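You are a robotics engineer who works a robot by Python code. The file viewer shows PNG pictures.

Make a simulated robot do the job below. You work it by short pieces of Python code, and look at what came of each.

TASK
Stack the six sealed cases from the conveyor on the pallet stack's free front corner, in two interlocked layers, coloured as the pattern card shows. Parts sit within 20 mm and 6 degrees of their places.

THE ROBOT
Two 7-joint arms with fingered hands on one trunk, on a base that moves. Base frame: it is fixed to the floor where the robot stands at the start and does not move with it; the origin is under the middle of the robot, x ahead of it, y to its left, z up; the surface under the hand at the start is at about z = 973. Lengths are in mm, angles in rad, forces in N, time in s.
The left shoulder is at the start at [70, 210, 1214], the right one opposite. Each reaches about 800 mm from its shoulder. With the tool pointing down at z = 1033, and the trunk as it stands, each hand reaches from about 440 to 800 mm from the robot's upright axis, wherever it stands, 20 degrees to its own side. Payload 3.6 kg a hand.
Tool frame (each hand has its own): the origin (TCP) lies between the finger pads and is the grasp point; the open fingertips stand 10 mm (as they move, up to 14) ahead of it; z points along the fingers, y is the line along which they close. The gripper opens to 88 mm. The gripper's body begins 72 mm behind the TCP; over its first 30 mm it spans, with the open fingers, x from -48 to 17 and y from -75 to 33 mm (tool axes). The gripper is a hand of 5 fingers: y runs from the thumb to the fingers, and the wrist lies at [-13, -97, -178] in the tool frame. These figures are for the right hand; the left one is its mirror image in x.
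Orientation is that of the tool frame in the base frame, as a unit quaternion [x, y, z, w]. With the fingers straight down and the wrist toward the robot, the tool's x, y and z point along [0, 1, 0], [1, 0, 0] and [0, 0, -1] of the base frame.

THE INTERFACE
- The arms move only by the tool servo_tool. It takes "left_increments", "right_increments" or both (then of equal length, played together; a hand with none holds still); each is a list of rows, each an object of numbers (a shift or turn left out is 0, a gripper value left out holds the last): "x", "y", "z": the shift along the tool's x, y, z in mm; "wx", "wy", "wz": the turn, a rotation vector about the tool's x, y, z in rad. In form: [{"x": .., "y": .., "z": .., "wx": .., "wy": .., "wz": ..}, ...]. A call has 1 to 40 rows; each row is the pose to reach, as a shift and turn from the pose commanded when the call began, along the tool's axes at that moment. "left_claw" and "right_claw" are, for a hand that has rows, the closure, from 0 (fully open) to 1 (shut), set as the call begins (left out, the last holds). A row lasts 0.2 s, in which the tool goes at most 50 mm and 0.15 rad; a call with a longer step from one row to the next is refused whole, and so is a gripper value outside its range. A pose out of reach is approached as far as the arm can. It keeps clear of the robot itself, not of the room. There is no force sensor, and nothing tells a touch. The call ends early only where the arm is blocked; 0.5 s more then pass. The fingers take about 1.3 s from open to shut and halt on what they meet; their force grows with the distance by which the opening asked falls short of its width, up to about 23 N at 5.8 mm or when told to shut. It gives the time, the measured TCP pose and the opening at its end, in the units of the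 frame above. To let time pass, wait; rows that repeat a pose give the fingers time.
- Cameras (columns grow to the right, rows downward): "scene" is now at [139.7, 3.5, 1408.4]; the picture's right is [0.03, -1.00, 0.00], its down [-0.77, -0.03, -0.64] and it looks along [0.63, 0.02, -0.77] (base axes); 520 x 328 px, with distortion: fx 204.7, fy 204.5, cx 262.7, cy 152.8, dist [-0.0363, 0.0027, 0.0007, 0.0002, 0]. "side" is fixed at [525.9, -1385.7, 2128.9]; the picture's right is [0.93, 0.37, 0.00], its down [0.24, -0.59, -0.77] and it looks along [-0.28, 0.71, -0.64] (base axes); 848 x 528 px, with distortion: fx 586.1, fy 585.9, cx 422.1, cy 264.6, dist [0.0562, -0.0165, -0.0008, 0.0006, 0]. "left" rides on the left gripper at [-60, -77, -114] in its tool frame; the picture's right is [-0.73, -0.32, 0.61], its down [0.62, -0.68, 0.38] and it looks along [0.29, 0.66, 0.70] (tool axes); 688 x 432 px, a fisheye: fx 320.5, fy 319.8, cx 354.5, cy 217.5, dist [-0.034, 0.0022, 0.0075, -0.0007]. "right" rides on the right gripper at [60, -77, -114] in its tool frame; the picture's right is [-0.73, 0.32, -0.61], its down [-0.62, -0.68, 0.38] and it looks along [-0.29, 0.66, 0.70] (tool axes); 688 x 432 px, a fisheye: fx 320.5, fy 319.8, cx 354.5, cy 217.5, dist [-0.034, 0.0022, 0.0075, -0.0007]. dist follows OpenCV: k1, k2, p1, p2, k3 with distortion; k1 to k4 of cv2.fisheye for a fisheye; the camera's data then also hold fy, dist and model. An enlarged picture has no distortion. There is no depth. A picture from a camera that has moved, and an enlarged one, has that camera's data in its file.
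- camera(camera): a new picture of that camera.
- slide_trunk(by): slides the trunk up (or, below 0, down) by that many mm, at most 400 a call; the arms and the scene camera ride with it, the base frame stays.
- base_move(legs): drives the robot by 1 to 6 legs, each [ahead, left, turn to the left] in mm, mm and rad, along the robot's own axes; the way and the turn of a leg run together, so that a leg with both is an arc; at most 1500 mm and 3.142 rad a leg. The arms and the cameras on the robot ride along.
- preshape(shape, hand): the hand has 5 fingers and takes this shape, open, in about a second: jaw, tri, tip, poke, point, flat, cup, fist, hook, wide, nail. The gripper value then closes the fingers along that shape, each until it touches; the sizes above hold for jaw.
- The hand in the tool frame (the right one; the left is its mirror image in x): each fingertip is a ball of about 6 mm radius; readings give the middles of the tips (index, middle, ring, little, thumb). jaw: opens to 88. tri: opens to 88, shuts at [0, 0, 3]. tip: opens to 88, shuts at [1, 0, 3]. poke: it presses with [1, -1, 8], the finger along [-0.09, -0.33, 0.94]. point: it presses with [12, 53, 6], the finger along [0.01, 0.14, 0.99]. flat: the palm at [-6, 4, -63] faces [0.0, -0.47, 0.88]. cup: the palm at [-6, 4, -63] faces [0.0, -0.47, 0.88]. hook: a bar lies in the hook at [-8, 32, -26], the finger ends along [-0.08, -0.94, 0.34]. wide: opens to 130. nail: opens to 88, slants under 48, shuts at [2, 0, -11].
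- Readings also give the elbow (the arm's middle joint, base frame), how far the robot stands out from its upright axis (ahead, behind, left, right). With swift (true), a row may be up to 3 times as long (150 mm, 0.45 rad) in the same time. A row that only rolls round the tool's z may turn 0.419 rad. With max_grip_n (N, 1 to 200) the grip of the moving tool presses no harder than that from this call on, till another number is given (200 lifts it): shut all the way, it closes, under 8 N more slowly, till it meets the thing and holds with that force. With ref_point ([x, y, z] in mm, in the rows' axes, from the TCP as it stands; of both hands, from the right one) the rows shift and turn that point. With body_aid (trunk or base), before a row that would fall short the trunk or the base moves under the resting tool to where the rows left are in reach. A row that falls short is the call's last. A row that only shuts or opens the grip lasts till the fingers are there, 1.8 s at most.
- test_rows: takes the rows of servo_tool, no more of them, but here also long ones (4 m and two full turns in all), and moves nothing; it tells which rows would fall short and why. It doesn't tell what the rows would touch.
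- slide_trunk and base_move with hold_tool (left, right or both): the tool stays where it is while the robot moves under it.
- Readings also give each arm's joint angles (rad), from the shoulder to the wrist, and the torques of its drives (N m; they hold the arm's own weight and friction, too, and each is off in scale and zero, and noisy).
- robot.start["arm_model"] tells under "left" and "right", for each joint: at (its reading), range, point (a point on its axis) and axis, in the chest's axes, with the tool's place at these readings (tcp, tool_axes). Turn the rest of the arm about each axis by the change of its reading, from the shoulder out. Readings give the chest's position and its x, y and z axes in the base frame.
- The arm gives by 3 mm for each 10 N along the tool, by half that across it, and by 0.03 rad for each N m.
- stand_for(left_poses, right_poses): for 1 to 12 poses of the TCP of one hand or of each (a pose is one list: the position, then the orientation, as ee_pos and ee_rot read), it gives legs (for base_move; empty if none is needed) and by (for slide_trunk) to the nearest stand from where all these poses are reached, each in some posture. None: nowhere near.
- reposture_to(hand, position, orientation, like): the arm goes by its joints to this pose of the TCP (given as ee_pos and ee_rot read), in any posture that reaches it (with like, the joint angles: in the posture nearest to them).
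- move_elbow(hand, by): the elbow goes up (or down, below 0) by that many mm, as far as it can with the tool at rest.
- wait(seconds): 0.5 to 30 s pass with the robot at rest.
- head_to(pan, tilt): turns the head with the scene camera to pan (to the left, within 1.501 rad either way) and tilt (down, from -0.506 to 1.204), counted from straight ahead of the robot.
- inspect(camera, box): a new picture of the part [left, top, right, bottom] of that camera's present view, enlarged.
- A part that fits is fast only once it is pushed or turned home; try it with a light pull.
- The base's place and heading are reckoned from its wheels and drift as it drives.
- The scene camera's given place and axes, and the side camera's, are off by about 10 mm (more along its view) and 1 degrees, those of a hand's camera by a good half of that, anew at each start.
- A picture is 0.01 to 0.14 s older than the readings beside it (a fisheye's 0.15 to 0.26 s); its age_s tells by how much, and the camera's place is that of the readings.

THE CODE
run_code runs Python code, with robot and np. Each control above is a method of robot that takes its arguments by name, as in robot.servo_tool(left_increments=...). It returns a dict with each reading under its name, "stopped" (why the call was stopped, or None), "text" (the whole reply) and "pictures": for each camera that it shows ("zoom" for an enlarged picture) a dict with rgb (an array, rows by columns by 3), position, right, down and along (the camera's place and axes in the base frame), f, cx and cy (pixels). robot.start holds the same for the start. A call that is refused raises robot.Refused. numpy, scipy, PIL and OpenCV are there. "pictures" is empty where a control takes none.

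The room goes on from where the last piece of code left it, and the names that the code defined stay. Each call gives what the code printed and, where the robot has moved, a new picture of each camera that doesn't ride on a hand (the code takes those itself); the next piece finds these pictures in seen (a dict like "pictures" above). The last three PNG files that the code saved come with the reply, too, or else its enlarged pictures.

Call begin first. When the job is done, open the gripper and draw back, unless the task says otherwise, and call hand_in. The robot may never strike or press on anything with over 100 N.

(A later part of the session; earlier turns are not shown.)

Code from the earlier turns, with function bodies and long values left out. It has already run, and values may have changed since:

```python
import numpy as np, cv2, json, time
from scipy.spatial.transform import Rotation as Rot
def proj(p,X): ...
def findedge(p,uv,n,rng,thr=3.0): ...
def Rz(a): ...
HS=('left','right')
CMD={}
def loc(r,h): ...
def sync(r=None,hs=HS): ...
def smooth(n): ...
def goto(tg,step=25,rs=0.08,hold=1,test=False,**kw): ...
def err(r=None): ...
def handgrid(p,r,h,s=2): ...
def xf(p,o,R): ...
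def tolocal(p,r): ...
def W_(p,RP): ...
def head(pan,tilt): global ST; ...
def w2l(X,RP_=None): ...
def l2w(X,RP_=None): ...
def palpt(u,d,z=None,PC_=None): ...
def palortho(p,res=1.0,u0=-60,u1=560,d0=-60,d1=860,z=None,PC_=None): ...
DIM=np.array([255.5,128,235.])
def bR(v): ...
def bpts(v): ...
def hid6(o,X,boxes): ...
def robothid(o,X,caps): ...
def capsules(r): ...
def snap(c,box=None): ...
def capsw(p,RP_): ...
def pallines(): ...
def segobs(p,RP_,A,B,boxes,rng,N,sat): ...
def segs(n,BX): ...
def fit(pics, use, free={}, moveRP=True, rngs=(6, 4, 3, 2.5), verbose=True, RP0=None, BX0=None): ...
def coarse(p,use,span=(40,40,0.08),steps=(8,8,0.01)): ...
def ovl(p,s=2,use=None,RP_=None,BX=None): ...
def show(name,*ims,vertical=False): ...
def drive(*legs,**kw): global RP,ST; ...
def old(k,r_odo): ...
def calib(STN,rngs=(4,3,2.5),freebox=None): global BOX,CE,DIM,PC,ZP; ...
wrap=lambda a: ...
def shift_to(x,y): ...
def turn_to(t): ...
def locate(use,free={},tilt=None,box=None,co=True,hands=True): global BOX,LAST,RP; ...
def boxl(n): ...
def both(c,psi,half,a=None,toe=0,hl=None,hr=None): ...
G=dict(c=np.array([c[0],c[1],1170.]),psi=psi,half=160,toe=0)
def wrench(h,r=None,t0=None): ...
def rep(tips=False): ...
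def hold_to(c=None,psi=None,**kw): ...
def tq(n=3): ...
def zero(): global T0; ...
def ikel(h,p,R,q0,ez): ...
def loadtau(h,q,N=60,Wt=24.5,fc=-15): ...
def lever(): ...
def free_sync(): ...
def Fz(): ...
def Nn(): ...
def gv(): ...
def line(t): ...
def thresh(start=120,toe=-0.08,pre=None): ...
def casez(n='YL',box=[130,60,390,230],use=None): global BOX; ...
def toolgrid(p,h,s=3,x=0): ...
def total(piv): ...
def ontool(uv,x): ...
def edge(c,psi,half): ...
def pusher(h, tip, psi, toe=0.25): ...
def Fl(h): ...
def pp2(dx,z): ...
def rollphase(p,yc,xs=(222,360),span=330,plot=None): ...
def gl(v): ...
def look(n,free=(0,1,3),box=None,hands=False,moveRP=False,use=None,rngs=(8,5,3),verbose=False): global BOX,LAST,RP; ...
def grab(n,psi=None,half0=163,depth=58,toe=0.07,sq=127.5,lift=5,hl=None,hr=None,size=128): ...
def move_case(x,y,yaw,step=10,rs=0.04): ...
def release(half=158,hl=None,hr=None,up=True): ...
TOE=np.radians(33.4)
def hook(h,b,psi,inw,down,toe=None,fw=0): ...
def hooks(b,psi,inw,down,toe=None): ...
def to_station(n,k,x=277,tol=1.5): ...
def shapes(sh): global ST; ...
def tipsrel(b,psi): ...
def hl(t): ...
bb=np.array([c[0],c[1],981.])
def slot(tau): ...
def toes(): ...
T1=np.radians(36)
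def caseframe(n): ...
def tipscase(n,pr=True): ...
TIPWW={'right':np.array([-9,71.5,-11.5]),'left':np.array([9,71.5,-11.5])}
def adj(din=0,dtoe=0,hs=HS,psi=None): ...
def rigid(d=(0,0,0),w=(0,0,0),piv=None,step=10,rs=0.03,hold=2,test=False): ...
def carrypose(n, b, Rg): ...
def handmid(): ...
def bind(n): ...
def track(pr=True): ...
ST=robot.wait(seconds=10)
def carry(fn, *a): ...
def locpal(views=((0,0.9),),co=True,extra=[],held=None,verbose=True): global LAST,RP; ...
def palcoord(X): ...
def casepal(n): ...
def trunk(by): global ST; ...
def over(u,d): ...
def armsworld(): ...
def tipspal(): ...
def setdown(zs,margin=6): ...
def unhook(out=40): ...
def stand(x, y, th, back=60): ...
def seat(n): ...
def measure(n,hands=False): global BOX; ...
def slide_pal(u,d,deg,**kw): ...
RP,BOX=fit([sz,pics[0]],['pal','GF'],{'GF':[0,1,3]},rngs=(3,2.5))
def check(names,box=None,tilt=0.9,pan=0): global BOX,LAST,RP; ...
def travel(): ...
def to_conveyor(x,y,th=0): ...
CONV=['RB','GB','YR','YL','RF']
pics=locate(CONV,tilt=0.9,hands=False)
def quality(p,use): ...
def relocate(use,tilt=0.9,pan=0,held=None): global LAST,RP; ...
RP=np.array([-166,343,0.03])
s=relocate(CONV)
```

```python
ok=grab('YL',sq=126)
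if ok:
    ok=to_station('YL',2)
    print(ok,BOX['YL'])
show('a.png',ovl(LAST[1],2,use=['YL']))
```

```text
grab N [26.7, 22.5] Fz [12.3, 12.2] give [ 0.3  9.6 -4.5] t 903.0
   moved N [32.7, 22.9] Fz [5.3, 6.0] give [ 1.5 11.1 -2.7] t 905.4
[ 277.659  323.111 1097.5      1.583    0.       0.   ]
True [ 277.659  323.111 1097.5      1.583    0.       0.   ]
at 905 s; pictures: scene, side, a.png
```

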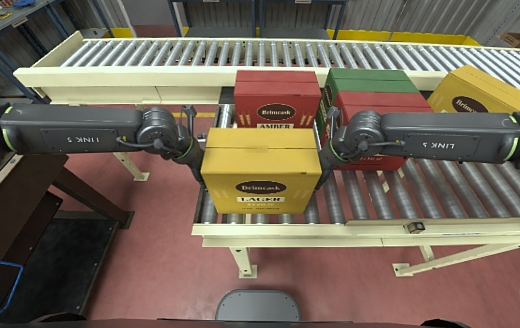

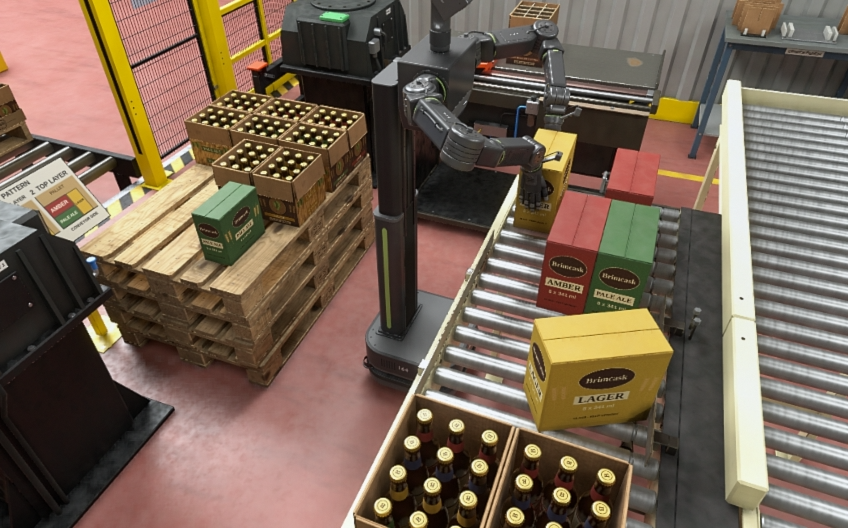

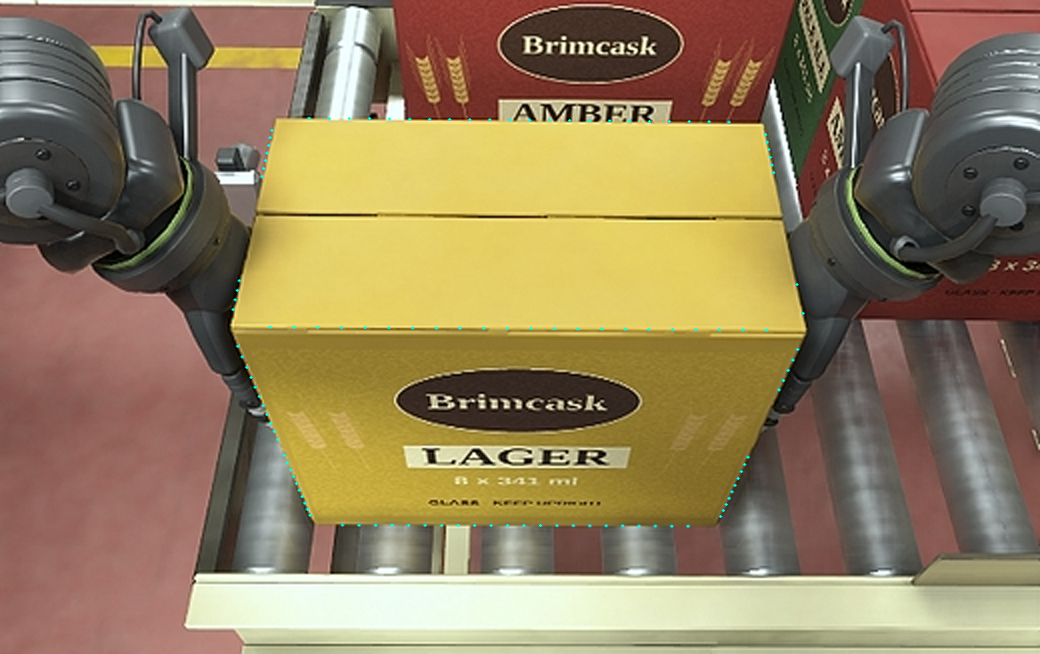

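```python
release()
print(look('YL'));print(rollphase(LAST[0],323))
def hook_prep(n):
    global bb
    c,ps=gl(BOX[n]);bb=np.array([c[0],c[1],981.]);G['psi']=ps;G['n']=n
    goto(both([c[0]-10,c[1],1345],ps,215,toe=.2));shapes('cup')
    goto(hooks(bb,ps,-32,-270));assert not ST['stopped']
    goto(hooks(bb,ps,-30,-120),step=20);assert not ST['stopped']
    goto(hooks(bb,ps,*slot(-35)),step=15);assert not ST['stopped']
    goto(hooks(bb,ps,*slot(-18)),step=8,hold=2);assert not ST['stopped']
    zero();hl('start')
print(TOE,T1)
hook_prep('YL')
show('a.png',snap('left')['rgb'],snap('right')['rgb'])
```

```text
[ 277.515  323.238 1097.5      1.583    0.       0.   ]
[(125, 0.2, 27), (46, 1.1, 27)]
0.582939970166106 0.6283185307179586
start N [-0.0, 0.0] Fz [0.0, 0.0] give [-1.2  1.  -0. ] 
      l in [-25. -21. -25. -37. -35.] down [-17.  -8. -15. -34. -65.] fw [-1. 52.] | r in [-25. -17. -25. -34. -35.] down [-15.  -9. -14. -34. -64.] fw [-1. 53.]
at 924 s; pictures: scene, side, a.png
```

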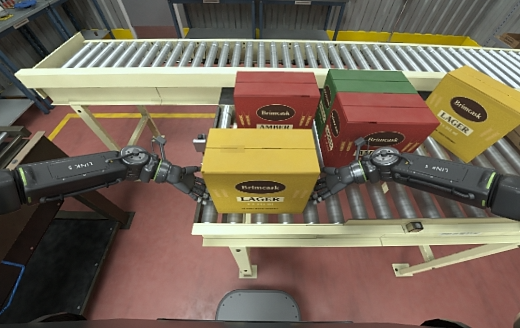

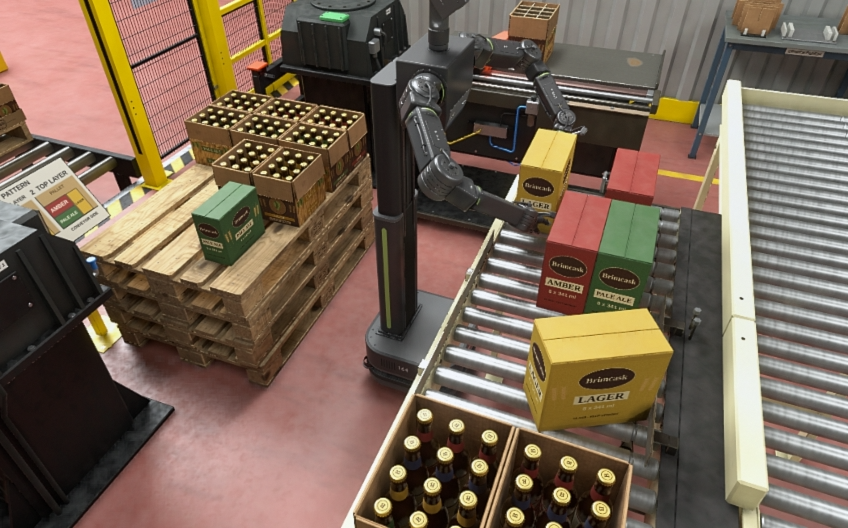

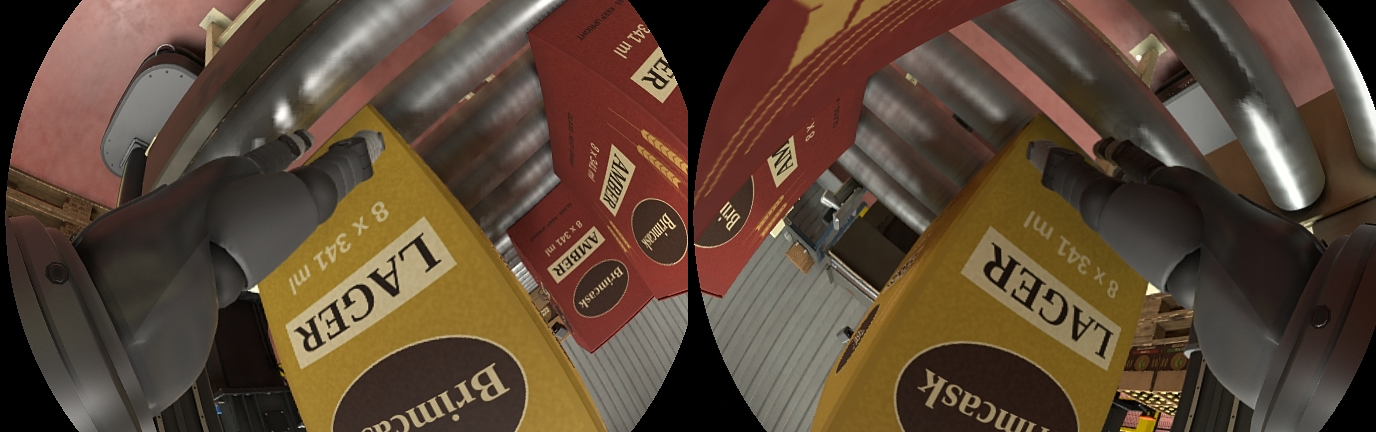

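```python
def hook_feed():
    for tau,toe in ((-8,TOE),(0,TOE),(7,TOE),(14,TOE),(20,(TOE+T1)/2),(24,T1),(27,T1)):
        goto(hooks(bb,G['psi'],*slot(tau),toe=toe),step=4,hold=1);hl('tau %d'%tau)
        if ST['stopped'] or max(np.abs(Nn()+Fz()))>22: print('HALT');return False
    return True
hook_feed()
show('a.png',snap('left')['rgb'],snap('right')['rgb'])
```

```text
tau -8 N [-0.1, 1.9] Fz [-0.7, 0.4] give [-0.9  0.2 -1.3] 
      l in [-18. -12. -17. -29. -27.] down [ -8.   1.  -5. -24. -55.] fw [-1. 52.] | r in [-18. -10. -18. -27. -28.] down [ -7.  -1.  -6. -26. -56.] fw [-1. 53.]
tau 0 N [-0.3, 0.2] Fz [1.7, -0.5] give [-0.9 -0.1 -1.6] 
      l in [-13.  -6. -12. -24. -22.] down [ -1.   7.   1. -18. -48.] fw [-1. 52.] | r in [-12.  -5. -11. -21. -22.] down [ -1.   7.   0. -20. -49.] fw [-0. 53.]
tau 7 N [-0.3, 1.3] Fz [-1.8, -1.7] give [-0.9 -0.3 -0.2] 
      l in [ -8.  -0.  -7. -19. -17.] down [  2.  10.   4. -15. -45.] fw [-0. 52.] | r in [ -7.  -1.  -7. -17. -17.] down [  4.  11.   5. -15. -45.] fw [-0. 53.]
tau 14 N [-0.7, 0.3] Fz [-3.9, -1.4] give [-0.3 -0.7 -0.3] 
      l in [ -2.   4.  -1. -13. -11.] down [  8.  17.  10.  -9. -40.] fw [-1. 53.] | r in [ -2.   4.  -2. -13. -13.] down [  9.  17.  10. -10. -40.] fw [-0. 53.]
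tau 20 N [-2.3, -2.1] Fz [-2.6, -1.4] give [-1.7 -1.7 -0.6] 
      l in [  2.   7.   2. -10.  -9.] down [ 12.  21.  15.  -4. -35.] fw [-2. 51.] | r in [ 4.  8.  2. -7. -8.] down [ 14.  22.  16.  -4. -34.] fw [-2. 52.]
tau 24 N [-2.0, -1.6] Fz [-19.0, -4.7] give [-0.6 -1.5  2.7] 
      l in [ 5. 12.  6. -6. -8.] down [ 10.  15.  11.  -6. -37.] fw [-1. 52.] | r in [ 4.  9.  4. -6. -8.] down [ 17.  24.  18.  -2. -31.] fw [-1. 53.]
tau 27 N [1.6, 0.7] Fz [-14.6, -9.6] give [-1.5 -0.1  3.5] 
      l in [ 4. 12.  6. -6. -8.] down [ 15.  22.  17.  -2. -34.] fw [-0. 52.] | r in [ 4. 12.  4. -7. -9.] down [ 14.  22.  17.  -3. -32.] fw [-2. 52.]
at 932 s; pictures: scene, side, a.png
```

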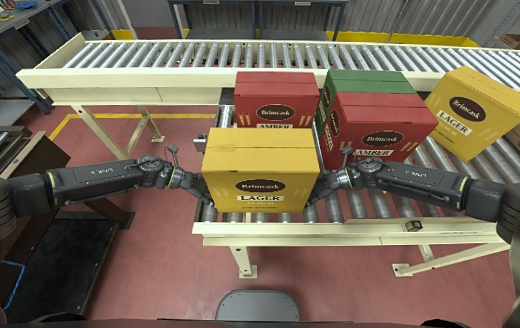

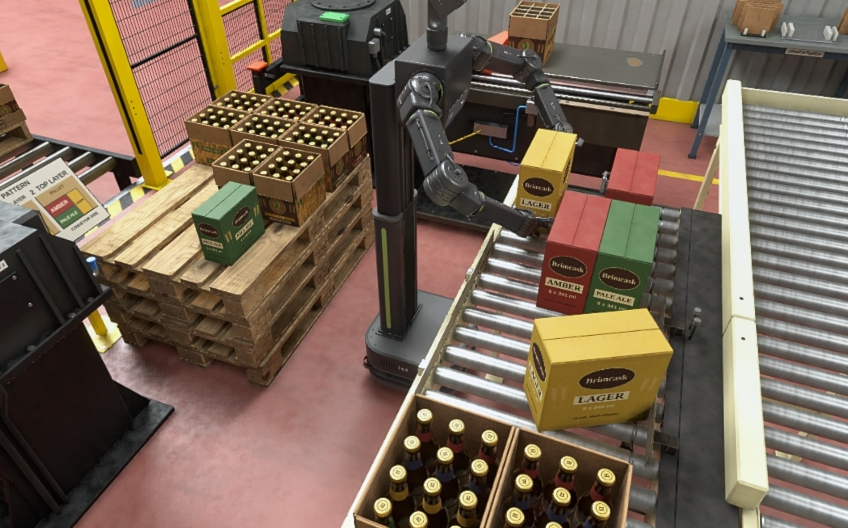

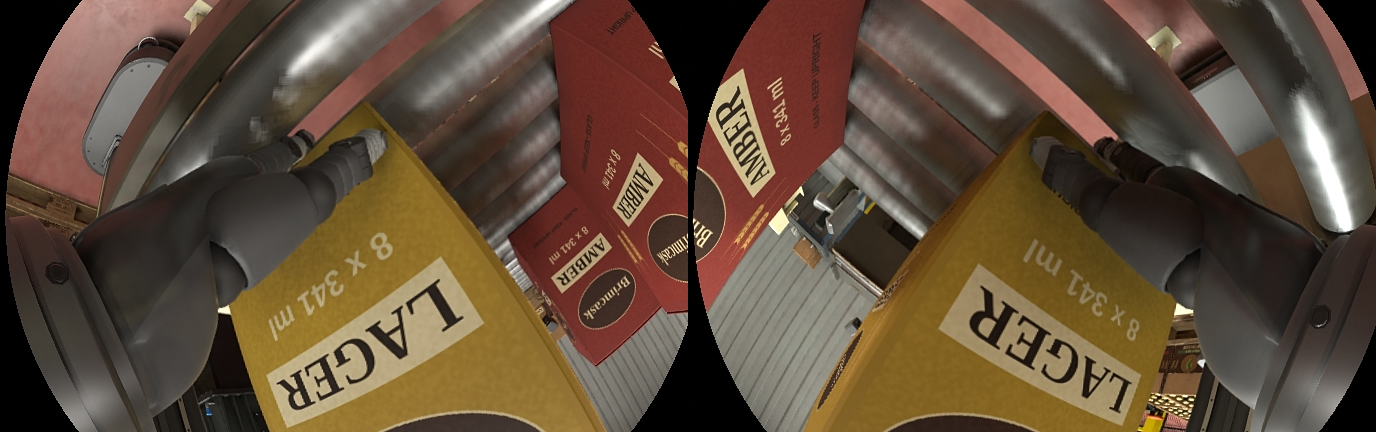

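```python
def hook_curl(n):
    global ST
    i0,d0=slot(27)
    goto(hooks(bb+[0,0,5],G['psi'],i0+8,d0,toe=np.radians(40)),step=4,hold=2);hl('preload')
    if ST['stopped']: return False
    for h in HS:
        ST=robot.preshape(shape='wide',hand=h);hl('wide '+h);print(ST['stopped'])
    v=BOX[n].copy();BOX[n]=np.array([v[0]-20,v[1],v[2]+8,v[3],-0.15,0.])
    print(look(n,free=range(6),rngs=(8,8,6,4,3)));tipscase(n)
    return True
print(BOX['YL'])
hook_curl('YL')
show('a.png',ovl(LAST[1],2,use=['YL']))
show('b.png',snap('left')['rgb'],snap('right')['rgb'])
```

```text
[ 277.515  323.238 1097.5      1.583    0.       0.   ]
preload N [8.8, 6.7] Fz [-8.8, -0.4] give [-0.   4.3 -0.5] 
      l in [  6.   9.   5.  -7. -10.] down [ 13.  25.  18.  -3. -34.] fw [-0. 54.] | r in [ 8. 10.  7. -6. -8.] down [ 15.  25.  16.  -2. -31.] fw [-1. 52.]
wide left N [4.8, 5.8] Fz [-3.7, 1.8] give [ 0.5  3.3 -1.8] 
      l in [14. 23. 16. -2. -5.] down [   6.    1.    3.   -0. -136.] fw [-1. 18.] | r in [ 7. 12.  8. -7. -8.] down [ 17.  25.  17.   0. -32.] fw [-0. 52.]
None
wide right N [-4.2, 0.7] Fz [-12.1, -2.4] give [ 1.5 -0.  -0.1] 
      l in [26. 23. 22.  3. -6.] down [ -11.   -8.   -4.   -2. -141.] fw [-2.  8.] | r in [19. 23. 20. -1. -6.] down [   3.   -3.   -2.   -0. -134.] fw [ 1. 26.]
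None
[ 236.48   318.238 1108.408    1.536   -0.234   -0.001]
l in [ 19.  17.  16.  -1. -13.] down [   8.    7.    9.    6. -120.] fw [ 20.   6.  -7. -24.  45.] toe 39.6 x [ 0.971  0.058 -0.231]
r in [26. 30. 25.  3.  2.] down [  24.   14.   12.    9. -106.] fw [ 30.  16.  -0. -17.  73.] toe 40.0 x [ 0.968  0.038 -0.247]
at 936 s; pictures: scene, side, a.png, b.png
```

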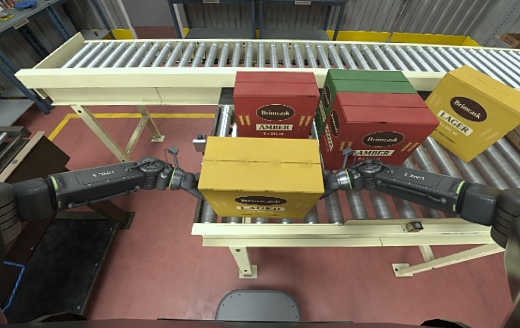

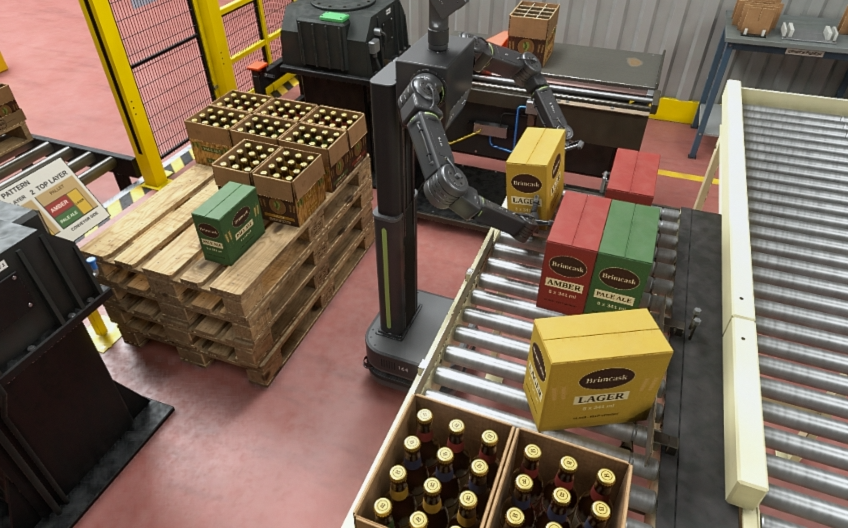

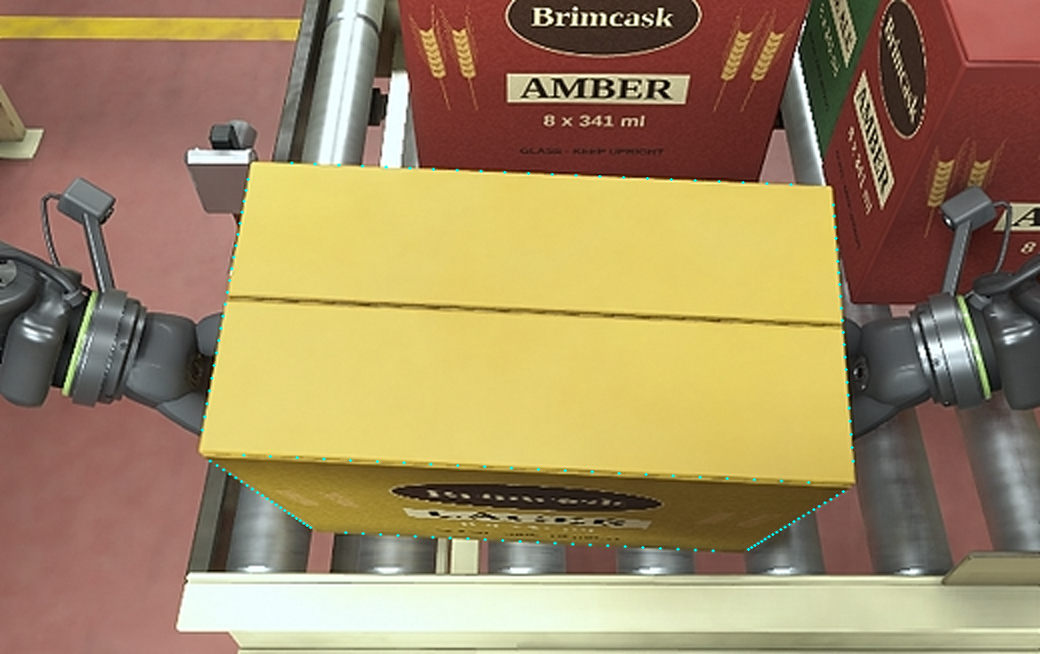

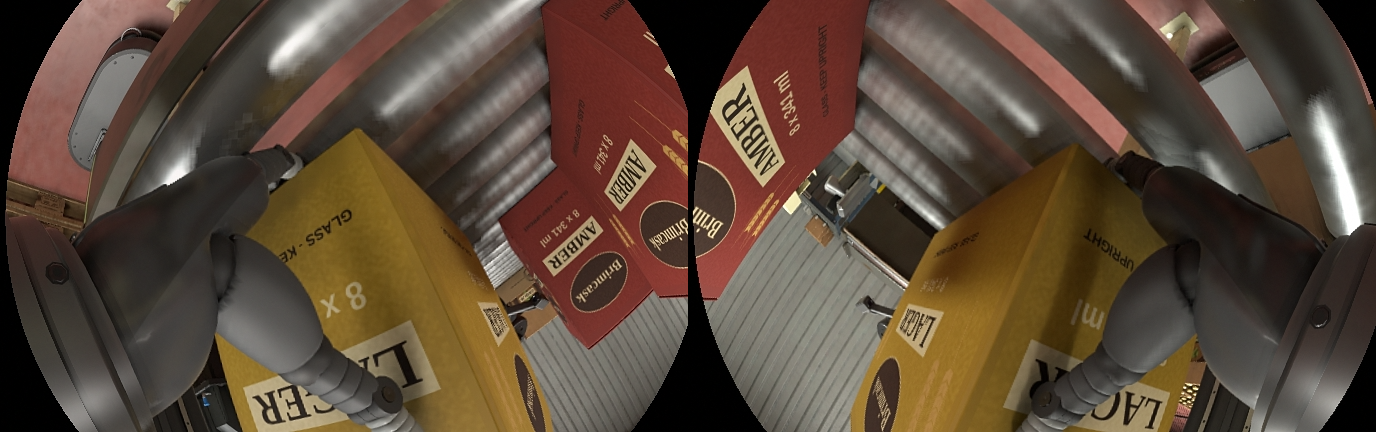

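```python
ST=robot.wait(seconds=1.0)
hl('settled');print(look('YL',free=range(6),rngs=(8,6,4,3)));tipscase('YL')
def defl():
    for h in HS:
        p,R=loc(ST,h);pc,Rc=CMD[h];cam_=p+R@np.array([-60 if h=='left' else 60,-77,-114.])
        print(h,'tip defl',((p+R@TIPWW[h])-(pc+Rc@TIPWW[h])).round(1),'rot',Rot.from_matrix(R@Rc.T).as_rotvec().round(3),'camera',l2w(cam_).round(),'F',wrench(h).round(1))
defl()
for h in HS: print(np.round(ST[h+'_fingertips']).tolist())
print(TIPWW)
```

```text
settled N [-4.6, -1.1] Fz [-3.3, -2.5] give [-1.3 -0.8 -0. ] 
      l in [25. 26. 22.  2. -6.] down [  -2.   -2.    0.   -0. -140.] fw [-2.  6.] | r in [ 19.  22.  19.  -2. -12.] down [  -0.   -4.    1.    1. -138.] fw [-1.  8.]
[ 225.216  305.52  1111.018    1.522   -0.166    0.186]
l in [-18. -15. -19. -37. -21.] down [  -6.   -8.   -9.  -16. -147.] fw [39. 26. 11. -6. 55.] toe 29.1 x [ 0.987  0.059 -0.15 ]
r in [66. 67. 64. 42.  9.] down [ 36.  30.  33.  35. -92.] fw [45. 33. 18.  2. 65.] toe 50.6 x [ 0.987  0.065 -0.146]
left tip defl [-1.1 -3.   0.2] rot [ 0.002 -0.005 -0.   ] camera [ 341.  557. 1106.] F [-2.7  4.5 -3.3  0.1 -0.1  0.3]
right tip defl [-0.6 -1.5 -0.4] rot [ 0.001 -0.008  0.007] camera [ 348.   87. 1105.] F [-2.4 -1.2 -2.5 -0.3  0.4  0. ]
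[[-5.0, 70.0, -12.0], [9.0, 70.0, -10.0], [23.0, 71.0, -15.0], [40.0, 66.0, -34.0], [0.0, -72.0, -13.0]]
[[4.0, 70.0, -13.0], [-8.0, 68.0, -10.0], [-23.0, 71.0, -13.0], [-40.0, 67.0, -34.0], [1.0, -71.0, -15.0]]
{'right': array([ -9. ,  71.5, -11.5]), 'left': array([  9. ,  71.5, -11.5])}
at 937 s; pictures: scene, side, 1050_zoom.png
```

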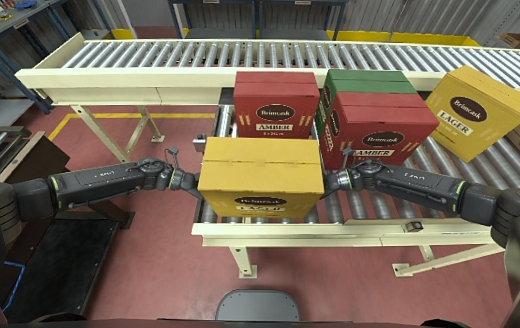

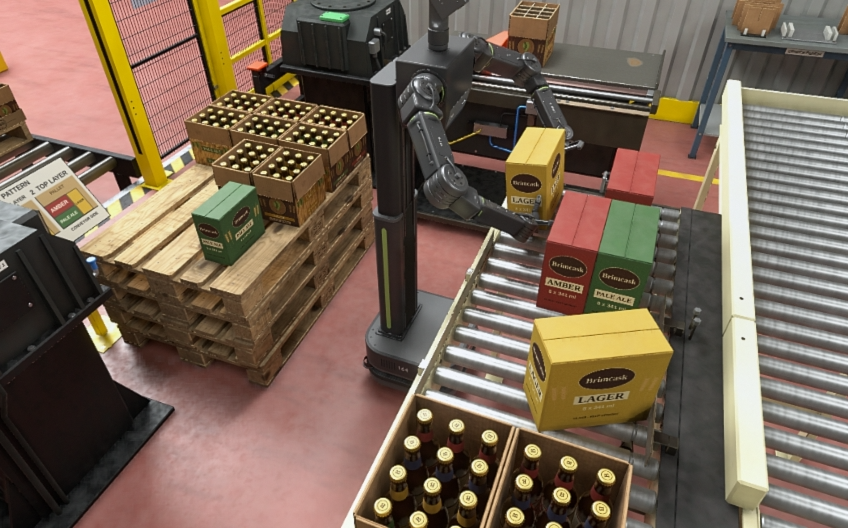

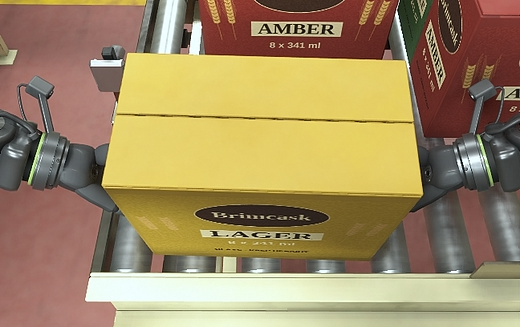

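```python
def leanfit(n,v0,hands=True):
    global BOX,LAST
    s=snap('scene');BOX[n]=np.array(v0,float)
    uv=proj(W_(s,RP),bpts(BOX[n]));lo=np.maximum(uv.min(0)-25,0);hi=np.minimum(uv.max(0)+25,[520,328])
    pics=[s,snap('scene',[int(lo[0]),int(lo[1]),int(hi[0]),int(hi[1])])]+([snap('left'),snap('right')] if hands else [])
    for i,rg in enumerate(((6,4),(6,4),(4,3),(3,))):
        a=abs(BOX[n][4]);BOX[n][2]=980.5+DIM[2]/2*np.cos(a)+DIM[1]/2*np.sin(a);BOX[n][5]=0
        _,BOX=fit(pics[:1] if i==0 else pics,[n],{n:(0,1,3,4)},moveRP=False,verbose=False,rngs=rg)
        print(BOX[n].round(3))
    LAST=pics
leanfit('YL',[240,318,1108,1.536,-0.2,0])
tipscase('YL')
show('a.png',ovl(LAST[1],2,use=['YL']))
show('b.png',ovl(LAST[2],1,use=['YL']),ovl(LAST[3],1,use=['YL']))
```

```text
[ 248.228  320.007 1107.959    1.559   -0.141    0.   ]
[ 248.008  319.541 1105.407    1.552   -0.134    0.   ]
[ 248.215  319.503 1105.081    1.552   -0.131    0.   ]
[ 248.272  319.499 1104.964    1.552   -0.13     0.   ]
l in [ 20.  22.  18.  -1. -10.] down [   9.    7.    7.    5. -129.] fw [ 22.   8.  -7. -24.  33.] toe 39.9 x [ 0.992  0.031 -0.125]
r in [24. 26. 23.  1. -8.] down [  11.    6.    9.    7. -126.] fw [ 28.  15.   1. -15.  43.] toe 40.0 x [ 0.992  0.038 -0.122]
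at 937 s; pictures: a.png, b.png
```

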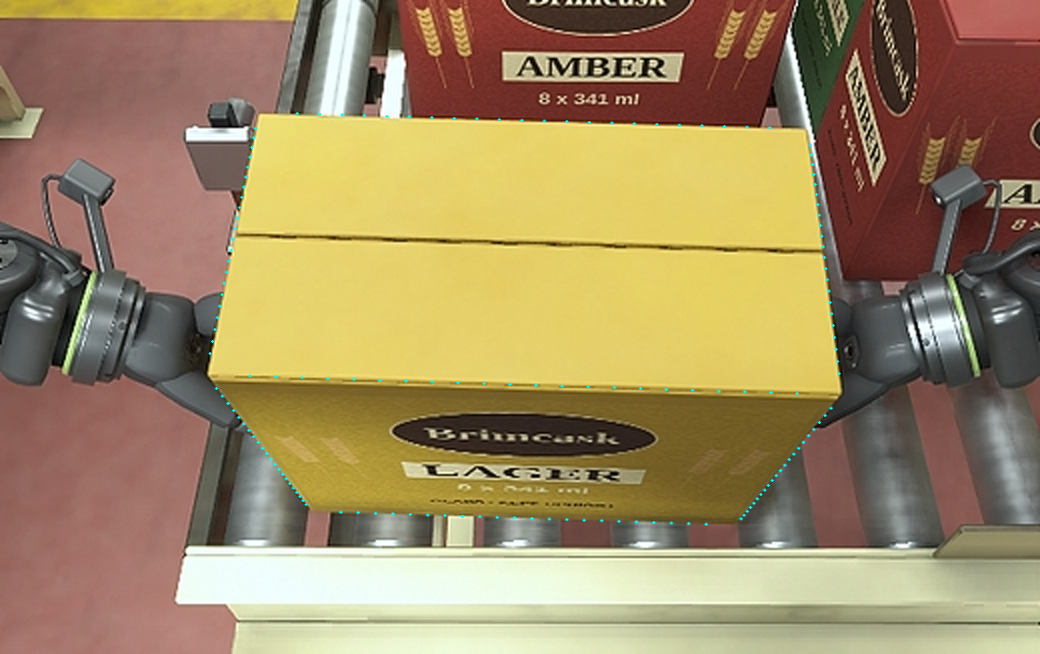

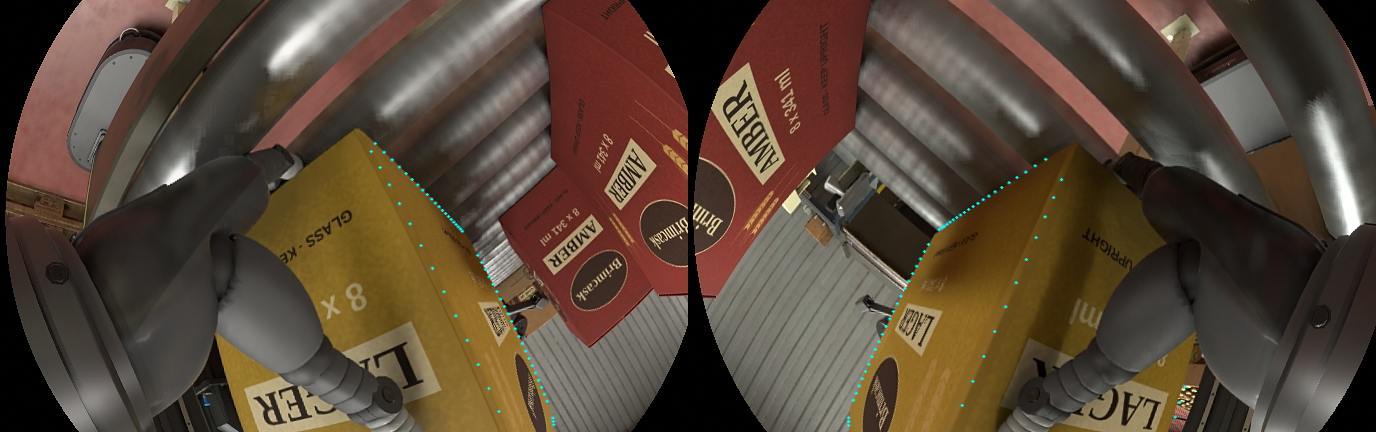

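```python
bind('YL')
goto(adj(3,-2),step=4,hold=1);line('snug1')
goto(adj(3,-1.5),step=4,hold=1);line('snug2')
if not ST['stopped']:
    ok=rigid([0,0,22],step=5);line('up22')
    track()
show('a.png',ovl(LAST[1],2,use=['YL']))
```

```text
snug1 N [5.9, 7.7] Fz [-3.6, -3.9] give [0.3 2.5 0.2] t 938.4
   snug2 N [15.2, 17.8] Fz [-0.8, -2.4] give [-0.5  6.3 -0.2] t 939.9
   up22 N [17.6, 15.7] Fz [28.4, 24.4] give [ 1.1  9.5 -8.7] t 941.9
case bottom [ 426.7   -5.  1002. ] yaw -0.021 lean -0.152 tilt 0.008 rel [-11.6  -2.    8.3] [-0.002 -0.13  -0.037]
l in [17. 19. 16. -3. -7.] down [  10.    9.    8.    1. -129.] fw [ 20.   5.  -8. -24.  34.] toe 36.5 x [ 0.992  0.037 -0.123]
r in [22. 23. 20. -0. -4.] down [  11.    9.    8.    4. -126.] fw [ 28.  15.   1. -13.  45.] toe 38.2 x [ 0.99   0.039 -0.136]
at 942 s; pictures: scene, side, a.png
```

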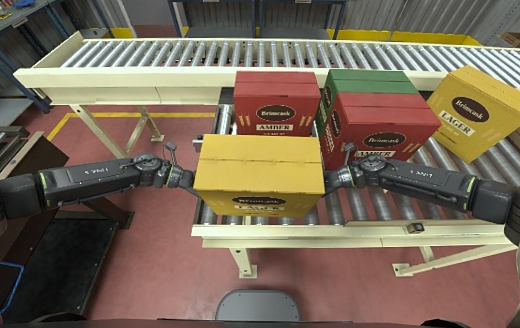

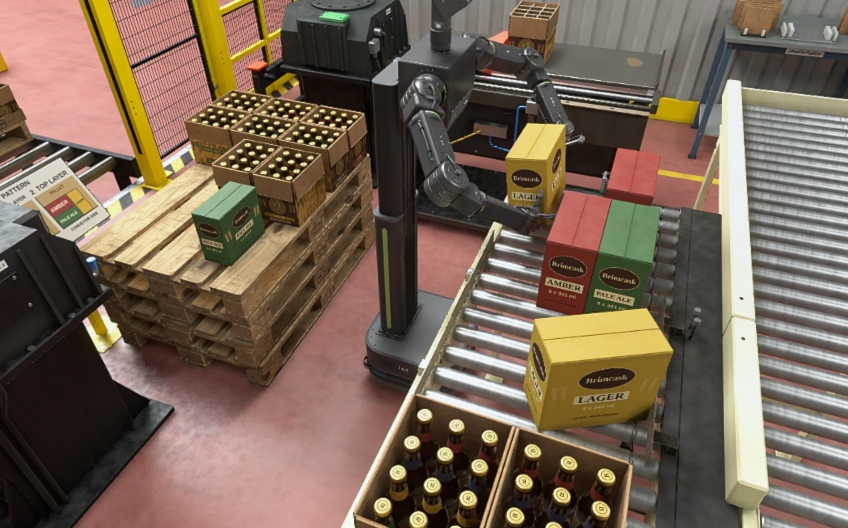

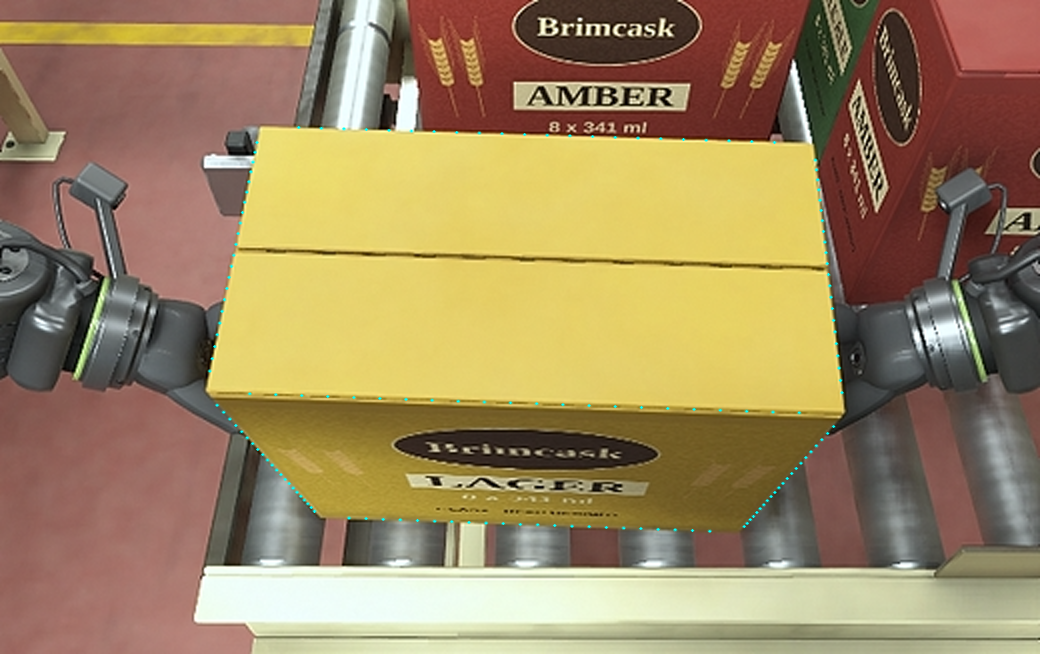

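```python
goto(adj(1.5,-0.3),step=4,hold=1);line('snug3')
assert not ST['stopped']
carry(lambda d:rigid(d,step=6),[-25,0,30]);line('up')
carry(lambda w:rigid(w=w),Rz(G['psi'])@[0,0.15,0]);line('upright')
track()
carry(lambda d:rigid(d,step=8),[0,0,48]);line('up');track()
show('a.png',ovl(LAST[1],2,use=['YL']))
```

```text
snug3 N [23.4, 20.0] Fz [26.7, 21.9] give [ 0.7 10.7 -8.7] t 942.9
   up N [23.2, 20.8] Fz [27.3, 23.3] give [ 1.6 10.4 -8.8] t 945.5
   upright N [23.5, 21.7] Fz [24.4, 21.2] give [ 0.9 10.  -9.2] t 947.5
case bottom [ 402.4   -5.6 1032. ] yaw -0.015 lean -0.009 tilt 0.012 rel [-11.6  -2.4   7.1] [-0.005 -0.139 -0.03 ]
l in [17. 19. 16. -2. -6.] down [   9.    7.    7.    2. -130.] fw [ 21.   6.  -7. -22.  35.] toe 36.6 x [ 0.99   0.036 -0.133]
r in [23. 25. 20.  1. -4.] down [  10.    9.    8.    3. -128.] fw [ 27.  14.  -0. -14.  44.] toe 38.2 x [ 0.989  0.032 -0.144]
   up N [25.7, 23.7] Fz [25.0, 20.8] give [ 1.2 10.3 -9.8] t 949.7
case bottom [ 403.    -4.4 1079.4] yaw -0.011 lean -0.009 tilt 0.007 rel [-11.2  -2.7   7.1] [ 0.002 -0.141 -0.034]
l in [17. 19. 15. -3. -7.] down [  10.    8.    7.    2. -129.] fw [ 20.   5.  -7. -23.  34.] toe 36.7 x [ 0.99   0.029 -0.137]
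r in [23. 24. 21.  1. -3.] down [   9.    8.    8.    2. -129.] fw [ 28.  15.  -0. -14.  44.] toe 38.0 x [ 0.989  0.029 -0.143]
at 950 s; pictures: scene, side, a.png
```

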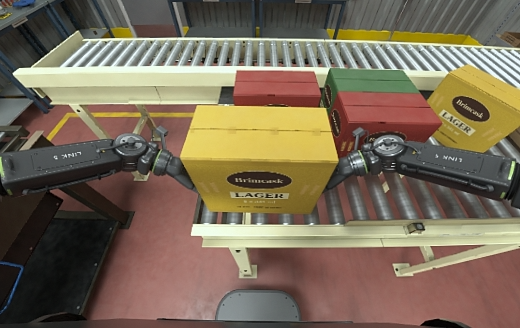

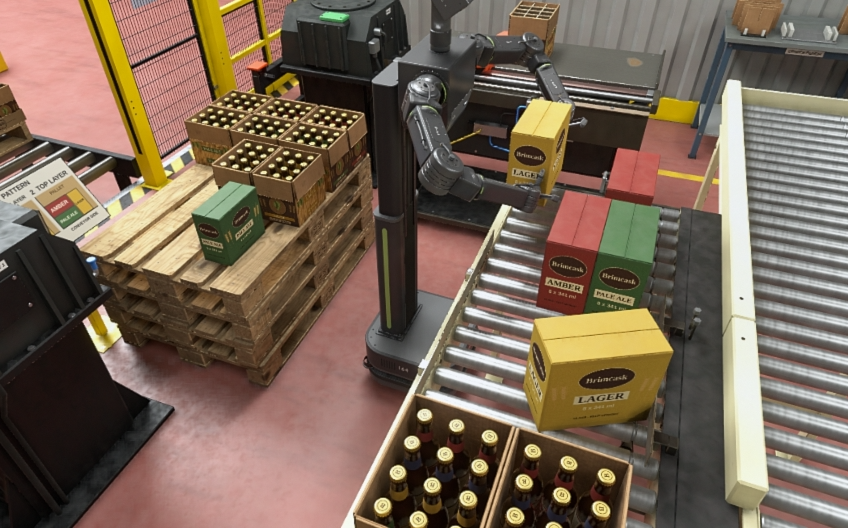

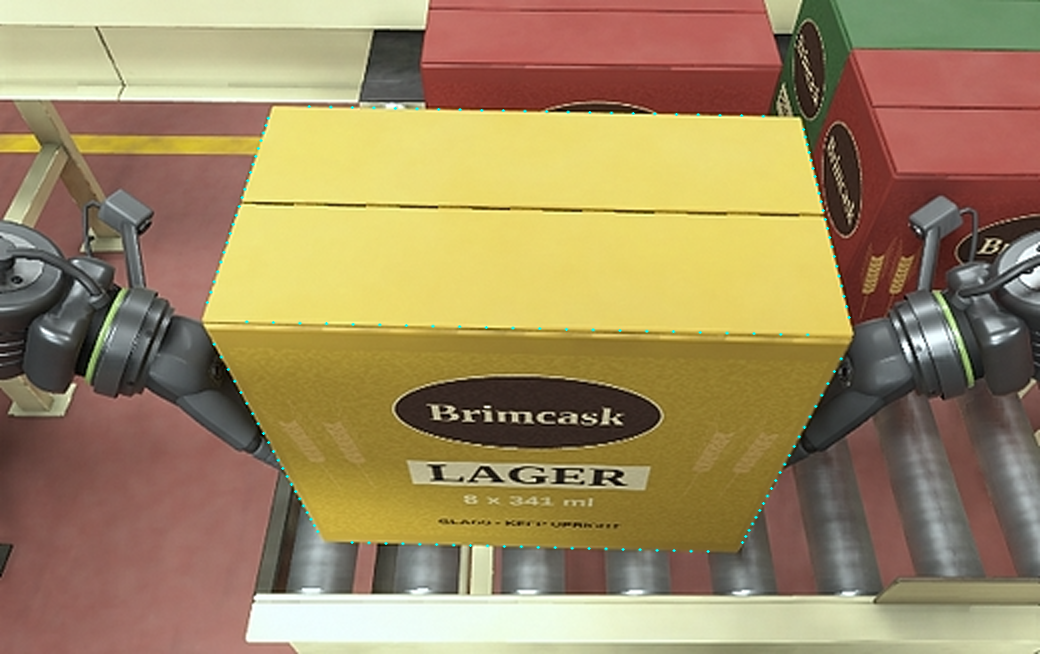

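```python
print({k:v for k,v in ST.items() if 'stands' in k or 'out' in k})
CONV.remove('YL')
carry(drive,[-170,0,0]);line('back');assert not ST['stopped']
carry(shift_to,-330,60);line('side');assert not ST['stopped']
carry(turn_to,np.radians(140));line('turn');assert not ST['stopped']
track()
s=relocate(['pal','GF'],pan=0.7,held='YL')
show('a.png',ovl(s,2,use=['pal','GF']))
```

```text
{"left joints allow a turn about the tool's z of": [1.571, -0.873], "right joints allow a turn about the tool's z of": [0.873, -1.571], 'stands out': [527.0, 267.0, 541.0, 538.0]}
drive None odo step [-168.     1.1] 0.001 RP [-327.215  329.278   -0.001]
   back N [26.4, 24.1] Fz [25.4, 21.3] give [  6.5  10.3 -11.1] t 952.0
drive None odo step [  -4.2 -269.8] -0.002 RP [-331.793   59.436   -0.003]
   side N [26.5, 24.6] Fz [24.7, 19.0] give [  4.6  10.5 -12.3] t 962.7
drive None odo step [ 2.8 -0.8] 2.518 RP [-328.969   58.617    2.515]
   turn N [27.2, 24.7] Fz [24.8, 19.0] give [  6.   10.7 -12. ] t 986.7
case bottom [ 404.1   -2.4 1076.6] yaw -0.008 lean -0.013 tilt 0.008 rel [-14.9  -2.6   6.1] [-0.003 -0.145 -0.036]
l in [16. 18. 16. -4. -7.] down [   8.    7.    4.    1. -131.] fw [ 24.   9.  -4. -19.  38.] toe 36.6 x [ 0.99   0.025 -0.142]
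r in [23. 24. 21.  1. -3.] down [   9.    8.    8.    2. -128.] fw [ 31.  18.   3. -11.  48.] toe 37.8 x [ 0.989  0.026 -0.147]
located [-326.096   57.581    2.463] was [-328.969   58.617    2.515] quality 0.97
at 988 s; pictures: scene, side, a.png
```

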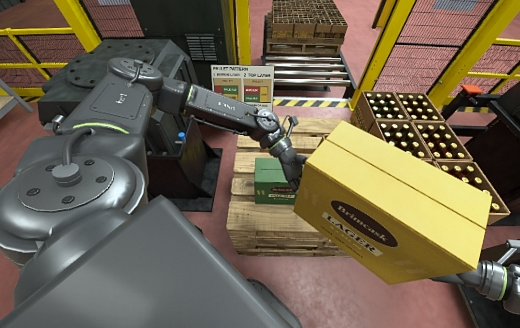

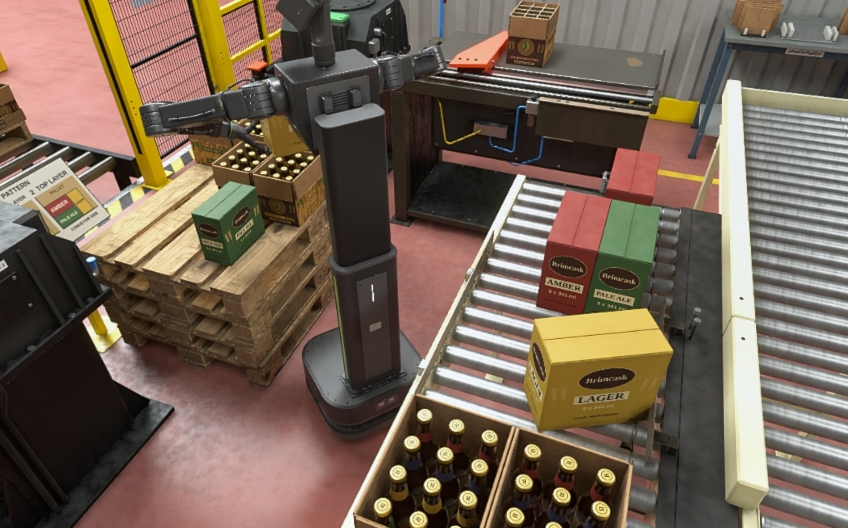

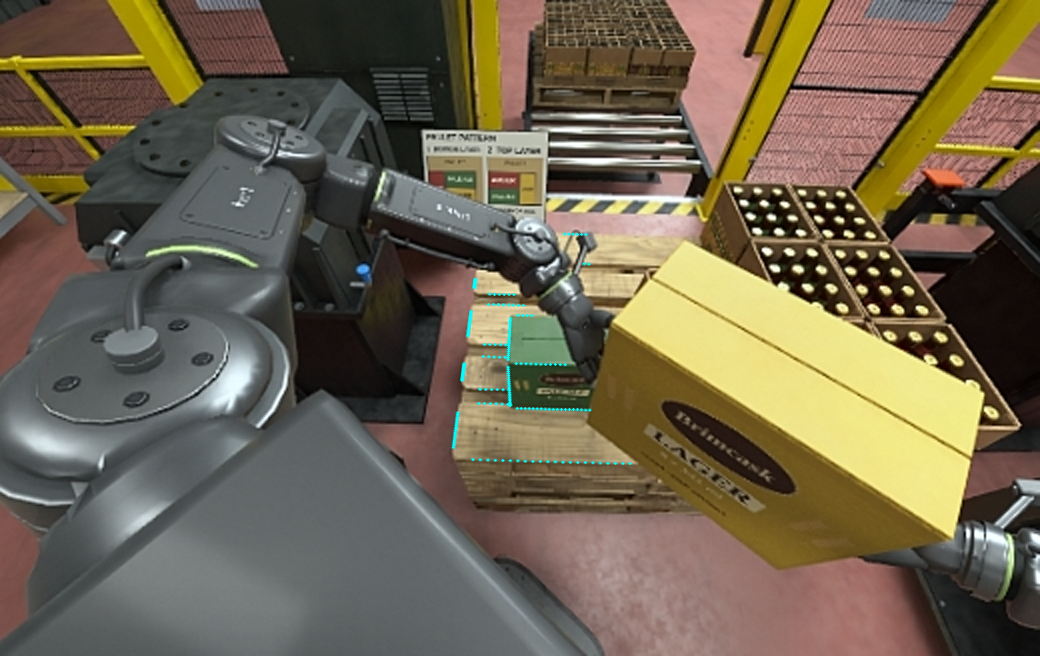

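```python
carry(rigid,[30,0,0]);line('fw')
d=over(59,41);print(d, l2w(d))
carry(drive,[d[0]-15,d[1],0]);line('drive');assert not ST['stopped']
head(0,0.9);track()
pics=locpal(views=((0.7,.9),(-.3,.8),(0,.9)),held='YL',extra=['GF'])
print(casepal('YL'),over(59,41));armsworld()
show('a.png',ovl(pics[0],2,use=['pal','GF']))
```

```text
fw N [0.6, 2.2] Fz [0.8, 0.4] give [ 5.  11.1 -8.6] t 990.7
[-110.721  362.787    0.   ] [-467.666 -294.316    0.   ]
drive None odo step [-126.5  363.1] 0.002 RP [-455.57  -304.466    2.465]
   drive N [1.2, 1.9] Fz [0.9, 0.2] give [ 2.3 10.  -7.1] t 994.0
case bottom [ 417.8    2.7 1081.2] yaw -0.063 lean 0.064 tilt 0.014 rel [-28.   -1.1   3.7] [-0.014 -0.069 -0.086]
l in [14. 18. 14. -1. -7.] down [   4.    3.    3.   -3. -137.] fw [ 32.  17.   4. -12.  35.] toe 36.2 x [ 0.994  0.082 -0.065]
r in [23. 24. 20. -0. -2.] down [   8.    7.    6.    4. -132.] fw [51. 38. 22. 10. 58.] toe 37.7 x [ 0.994  0.083 -0.071]
fit n=150 med=0.23 inl=0.99 RP [-456.955 -306.487    2.467] {}
[  33.3   21.9 1081.2  -42.9    3.6    1.1] [31.088 -7.831  0.   ]
left elbow [-932. -515. 1341.] wrist [-996. -259. 1214.]
right elbow [-370.  203. 1342.] wrist [-632.  214. 1211.]
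at 1000 s; pictures: scene, side, a.png
```

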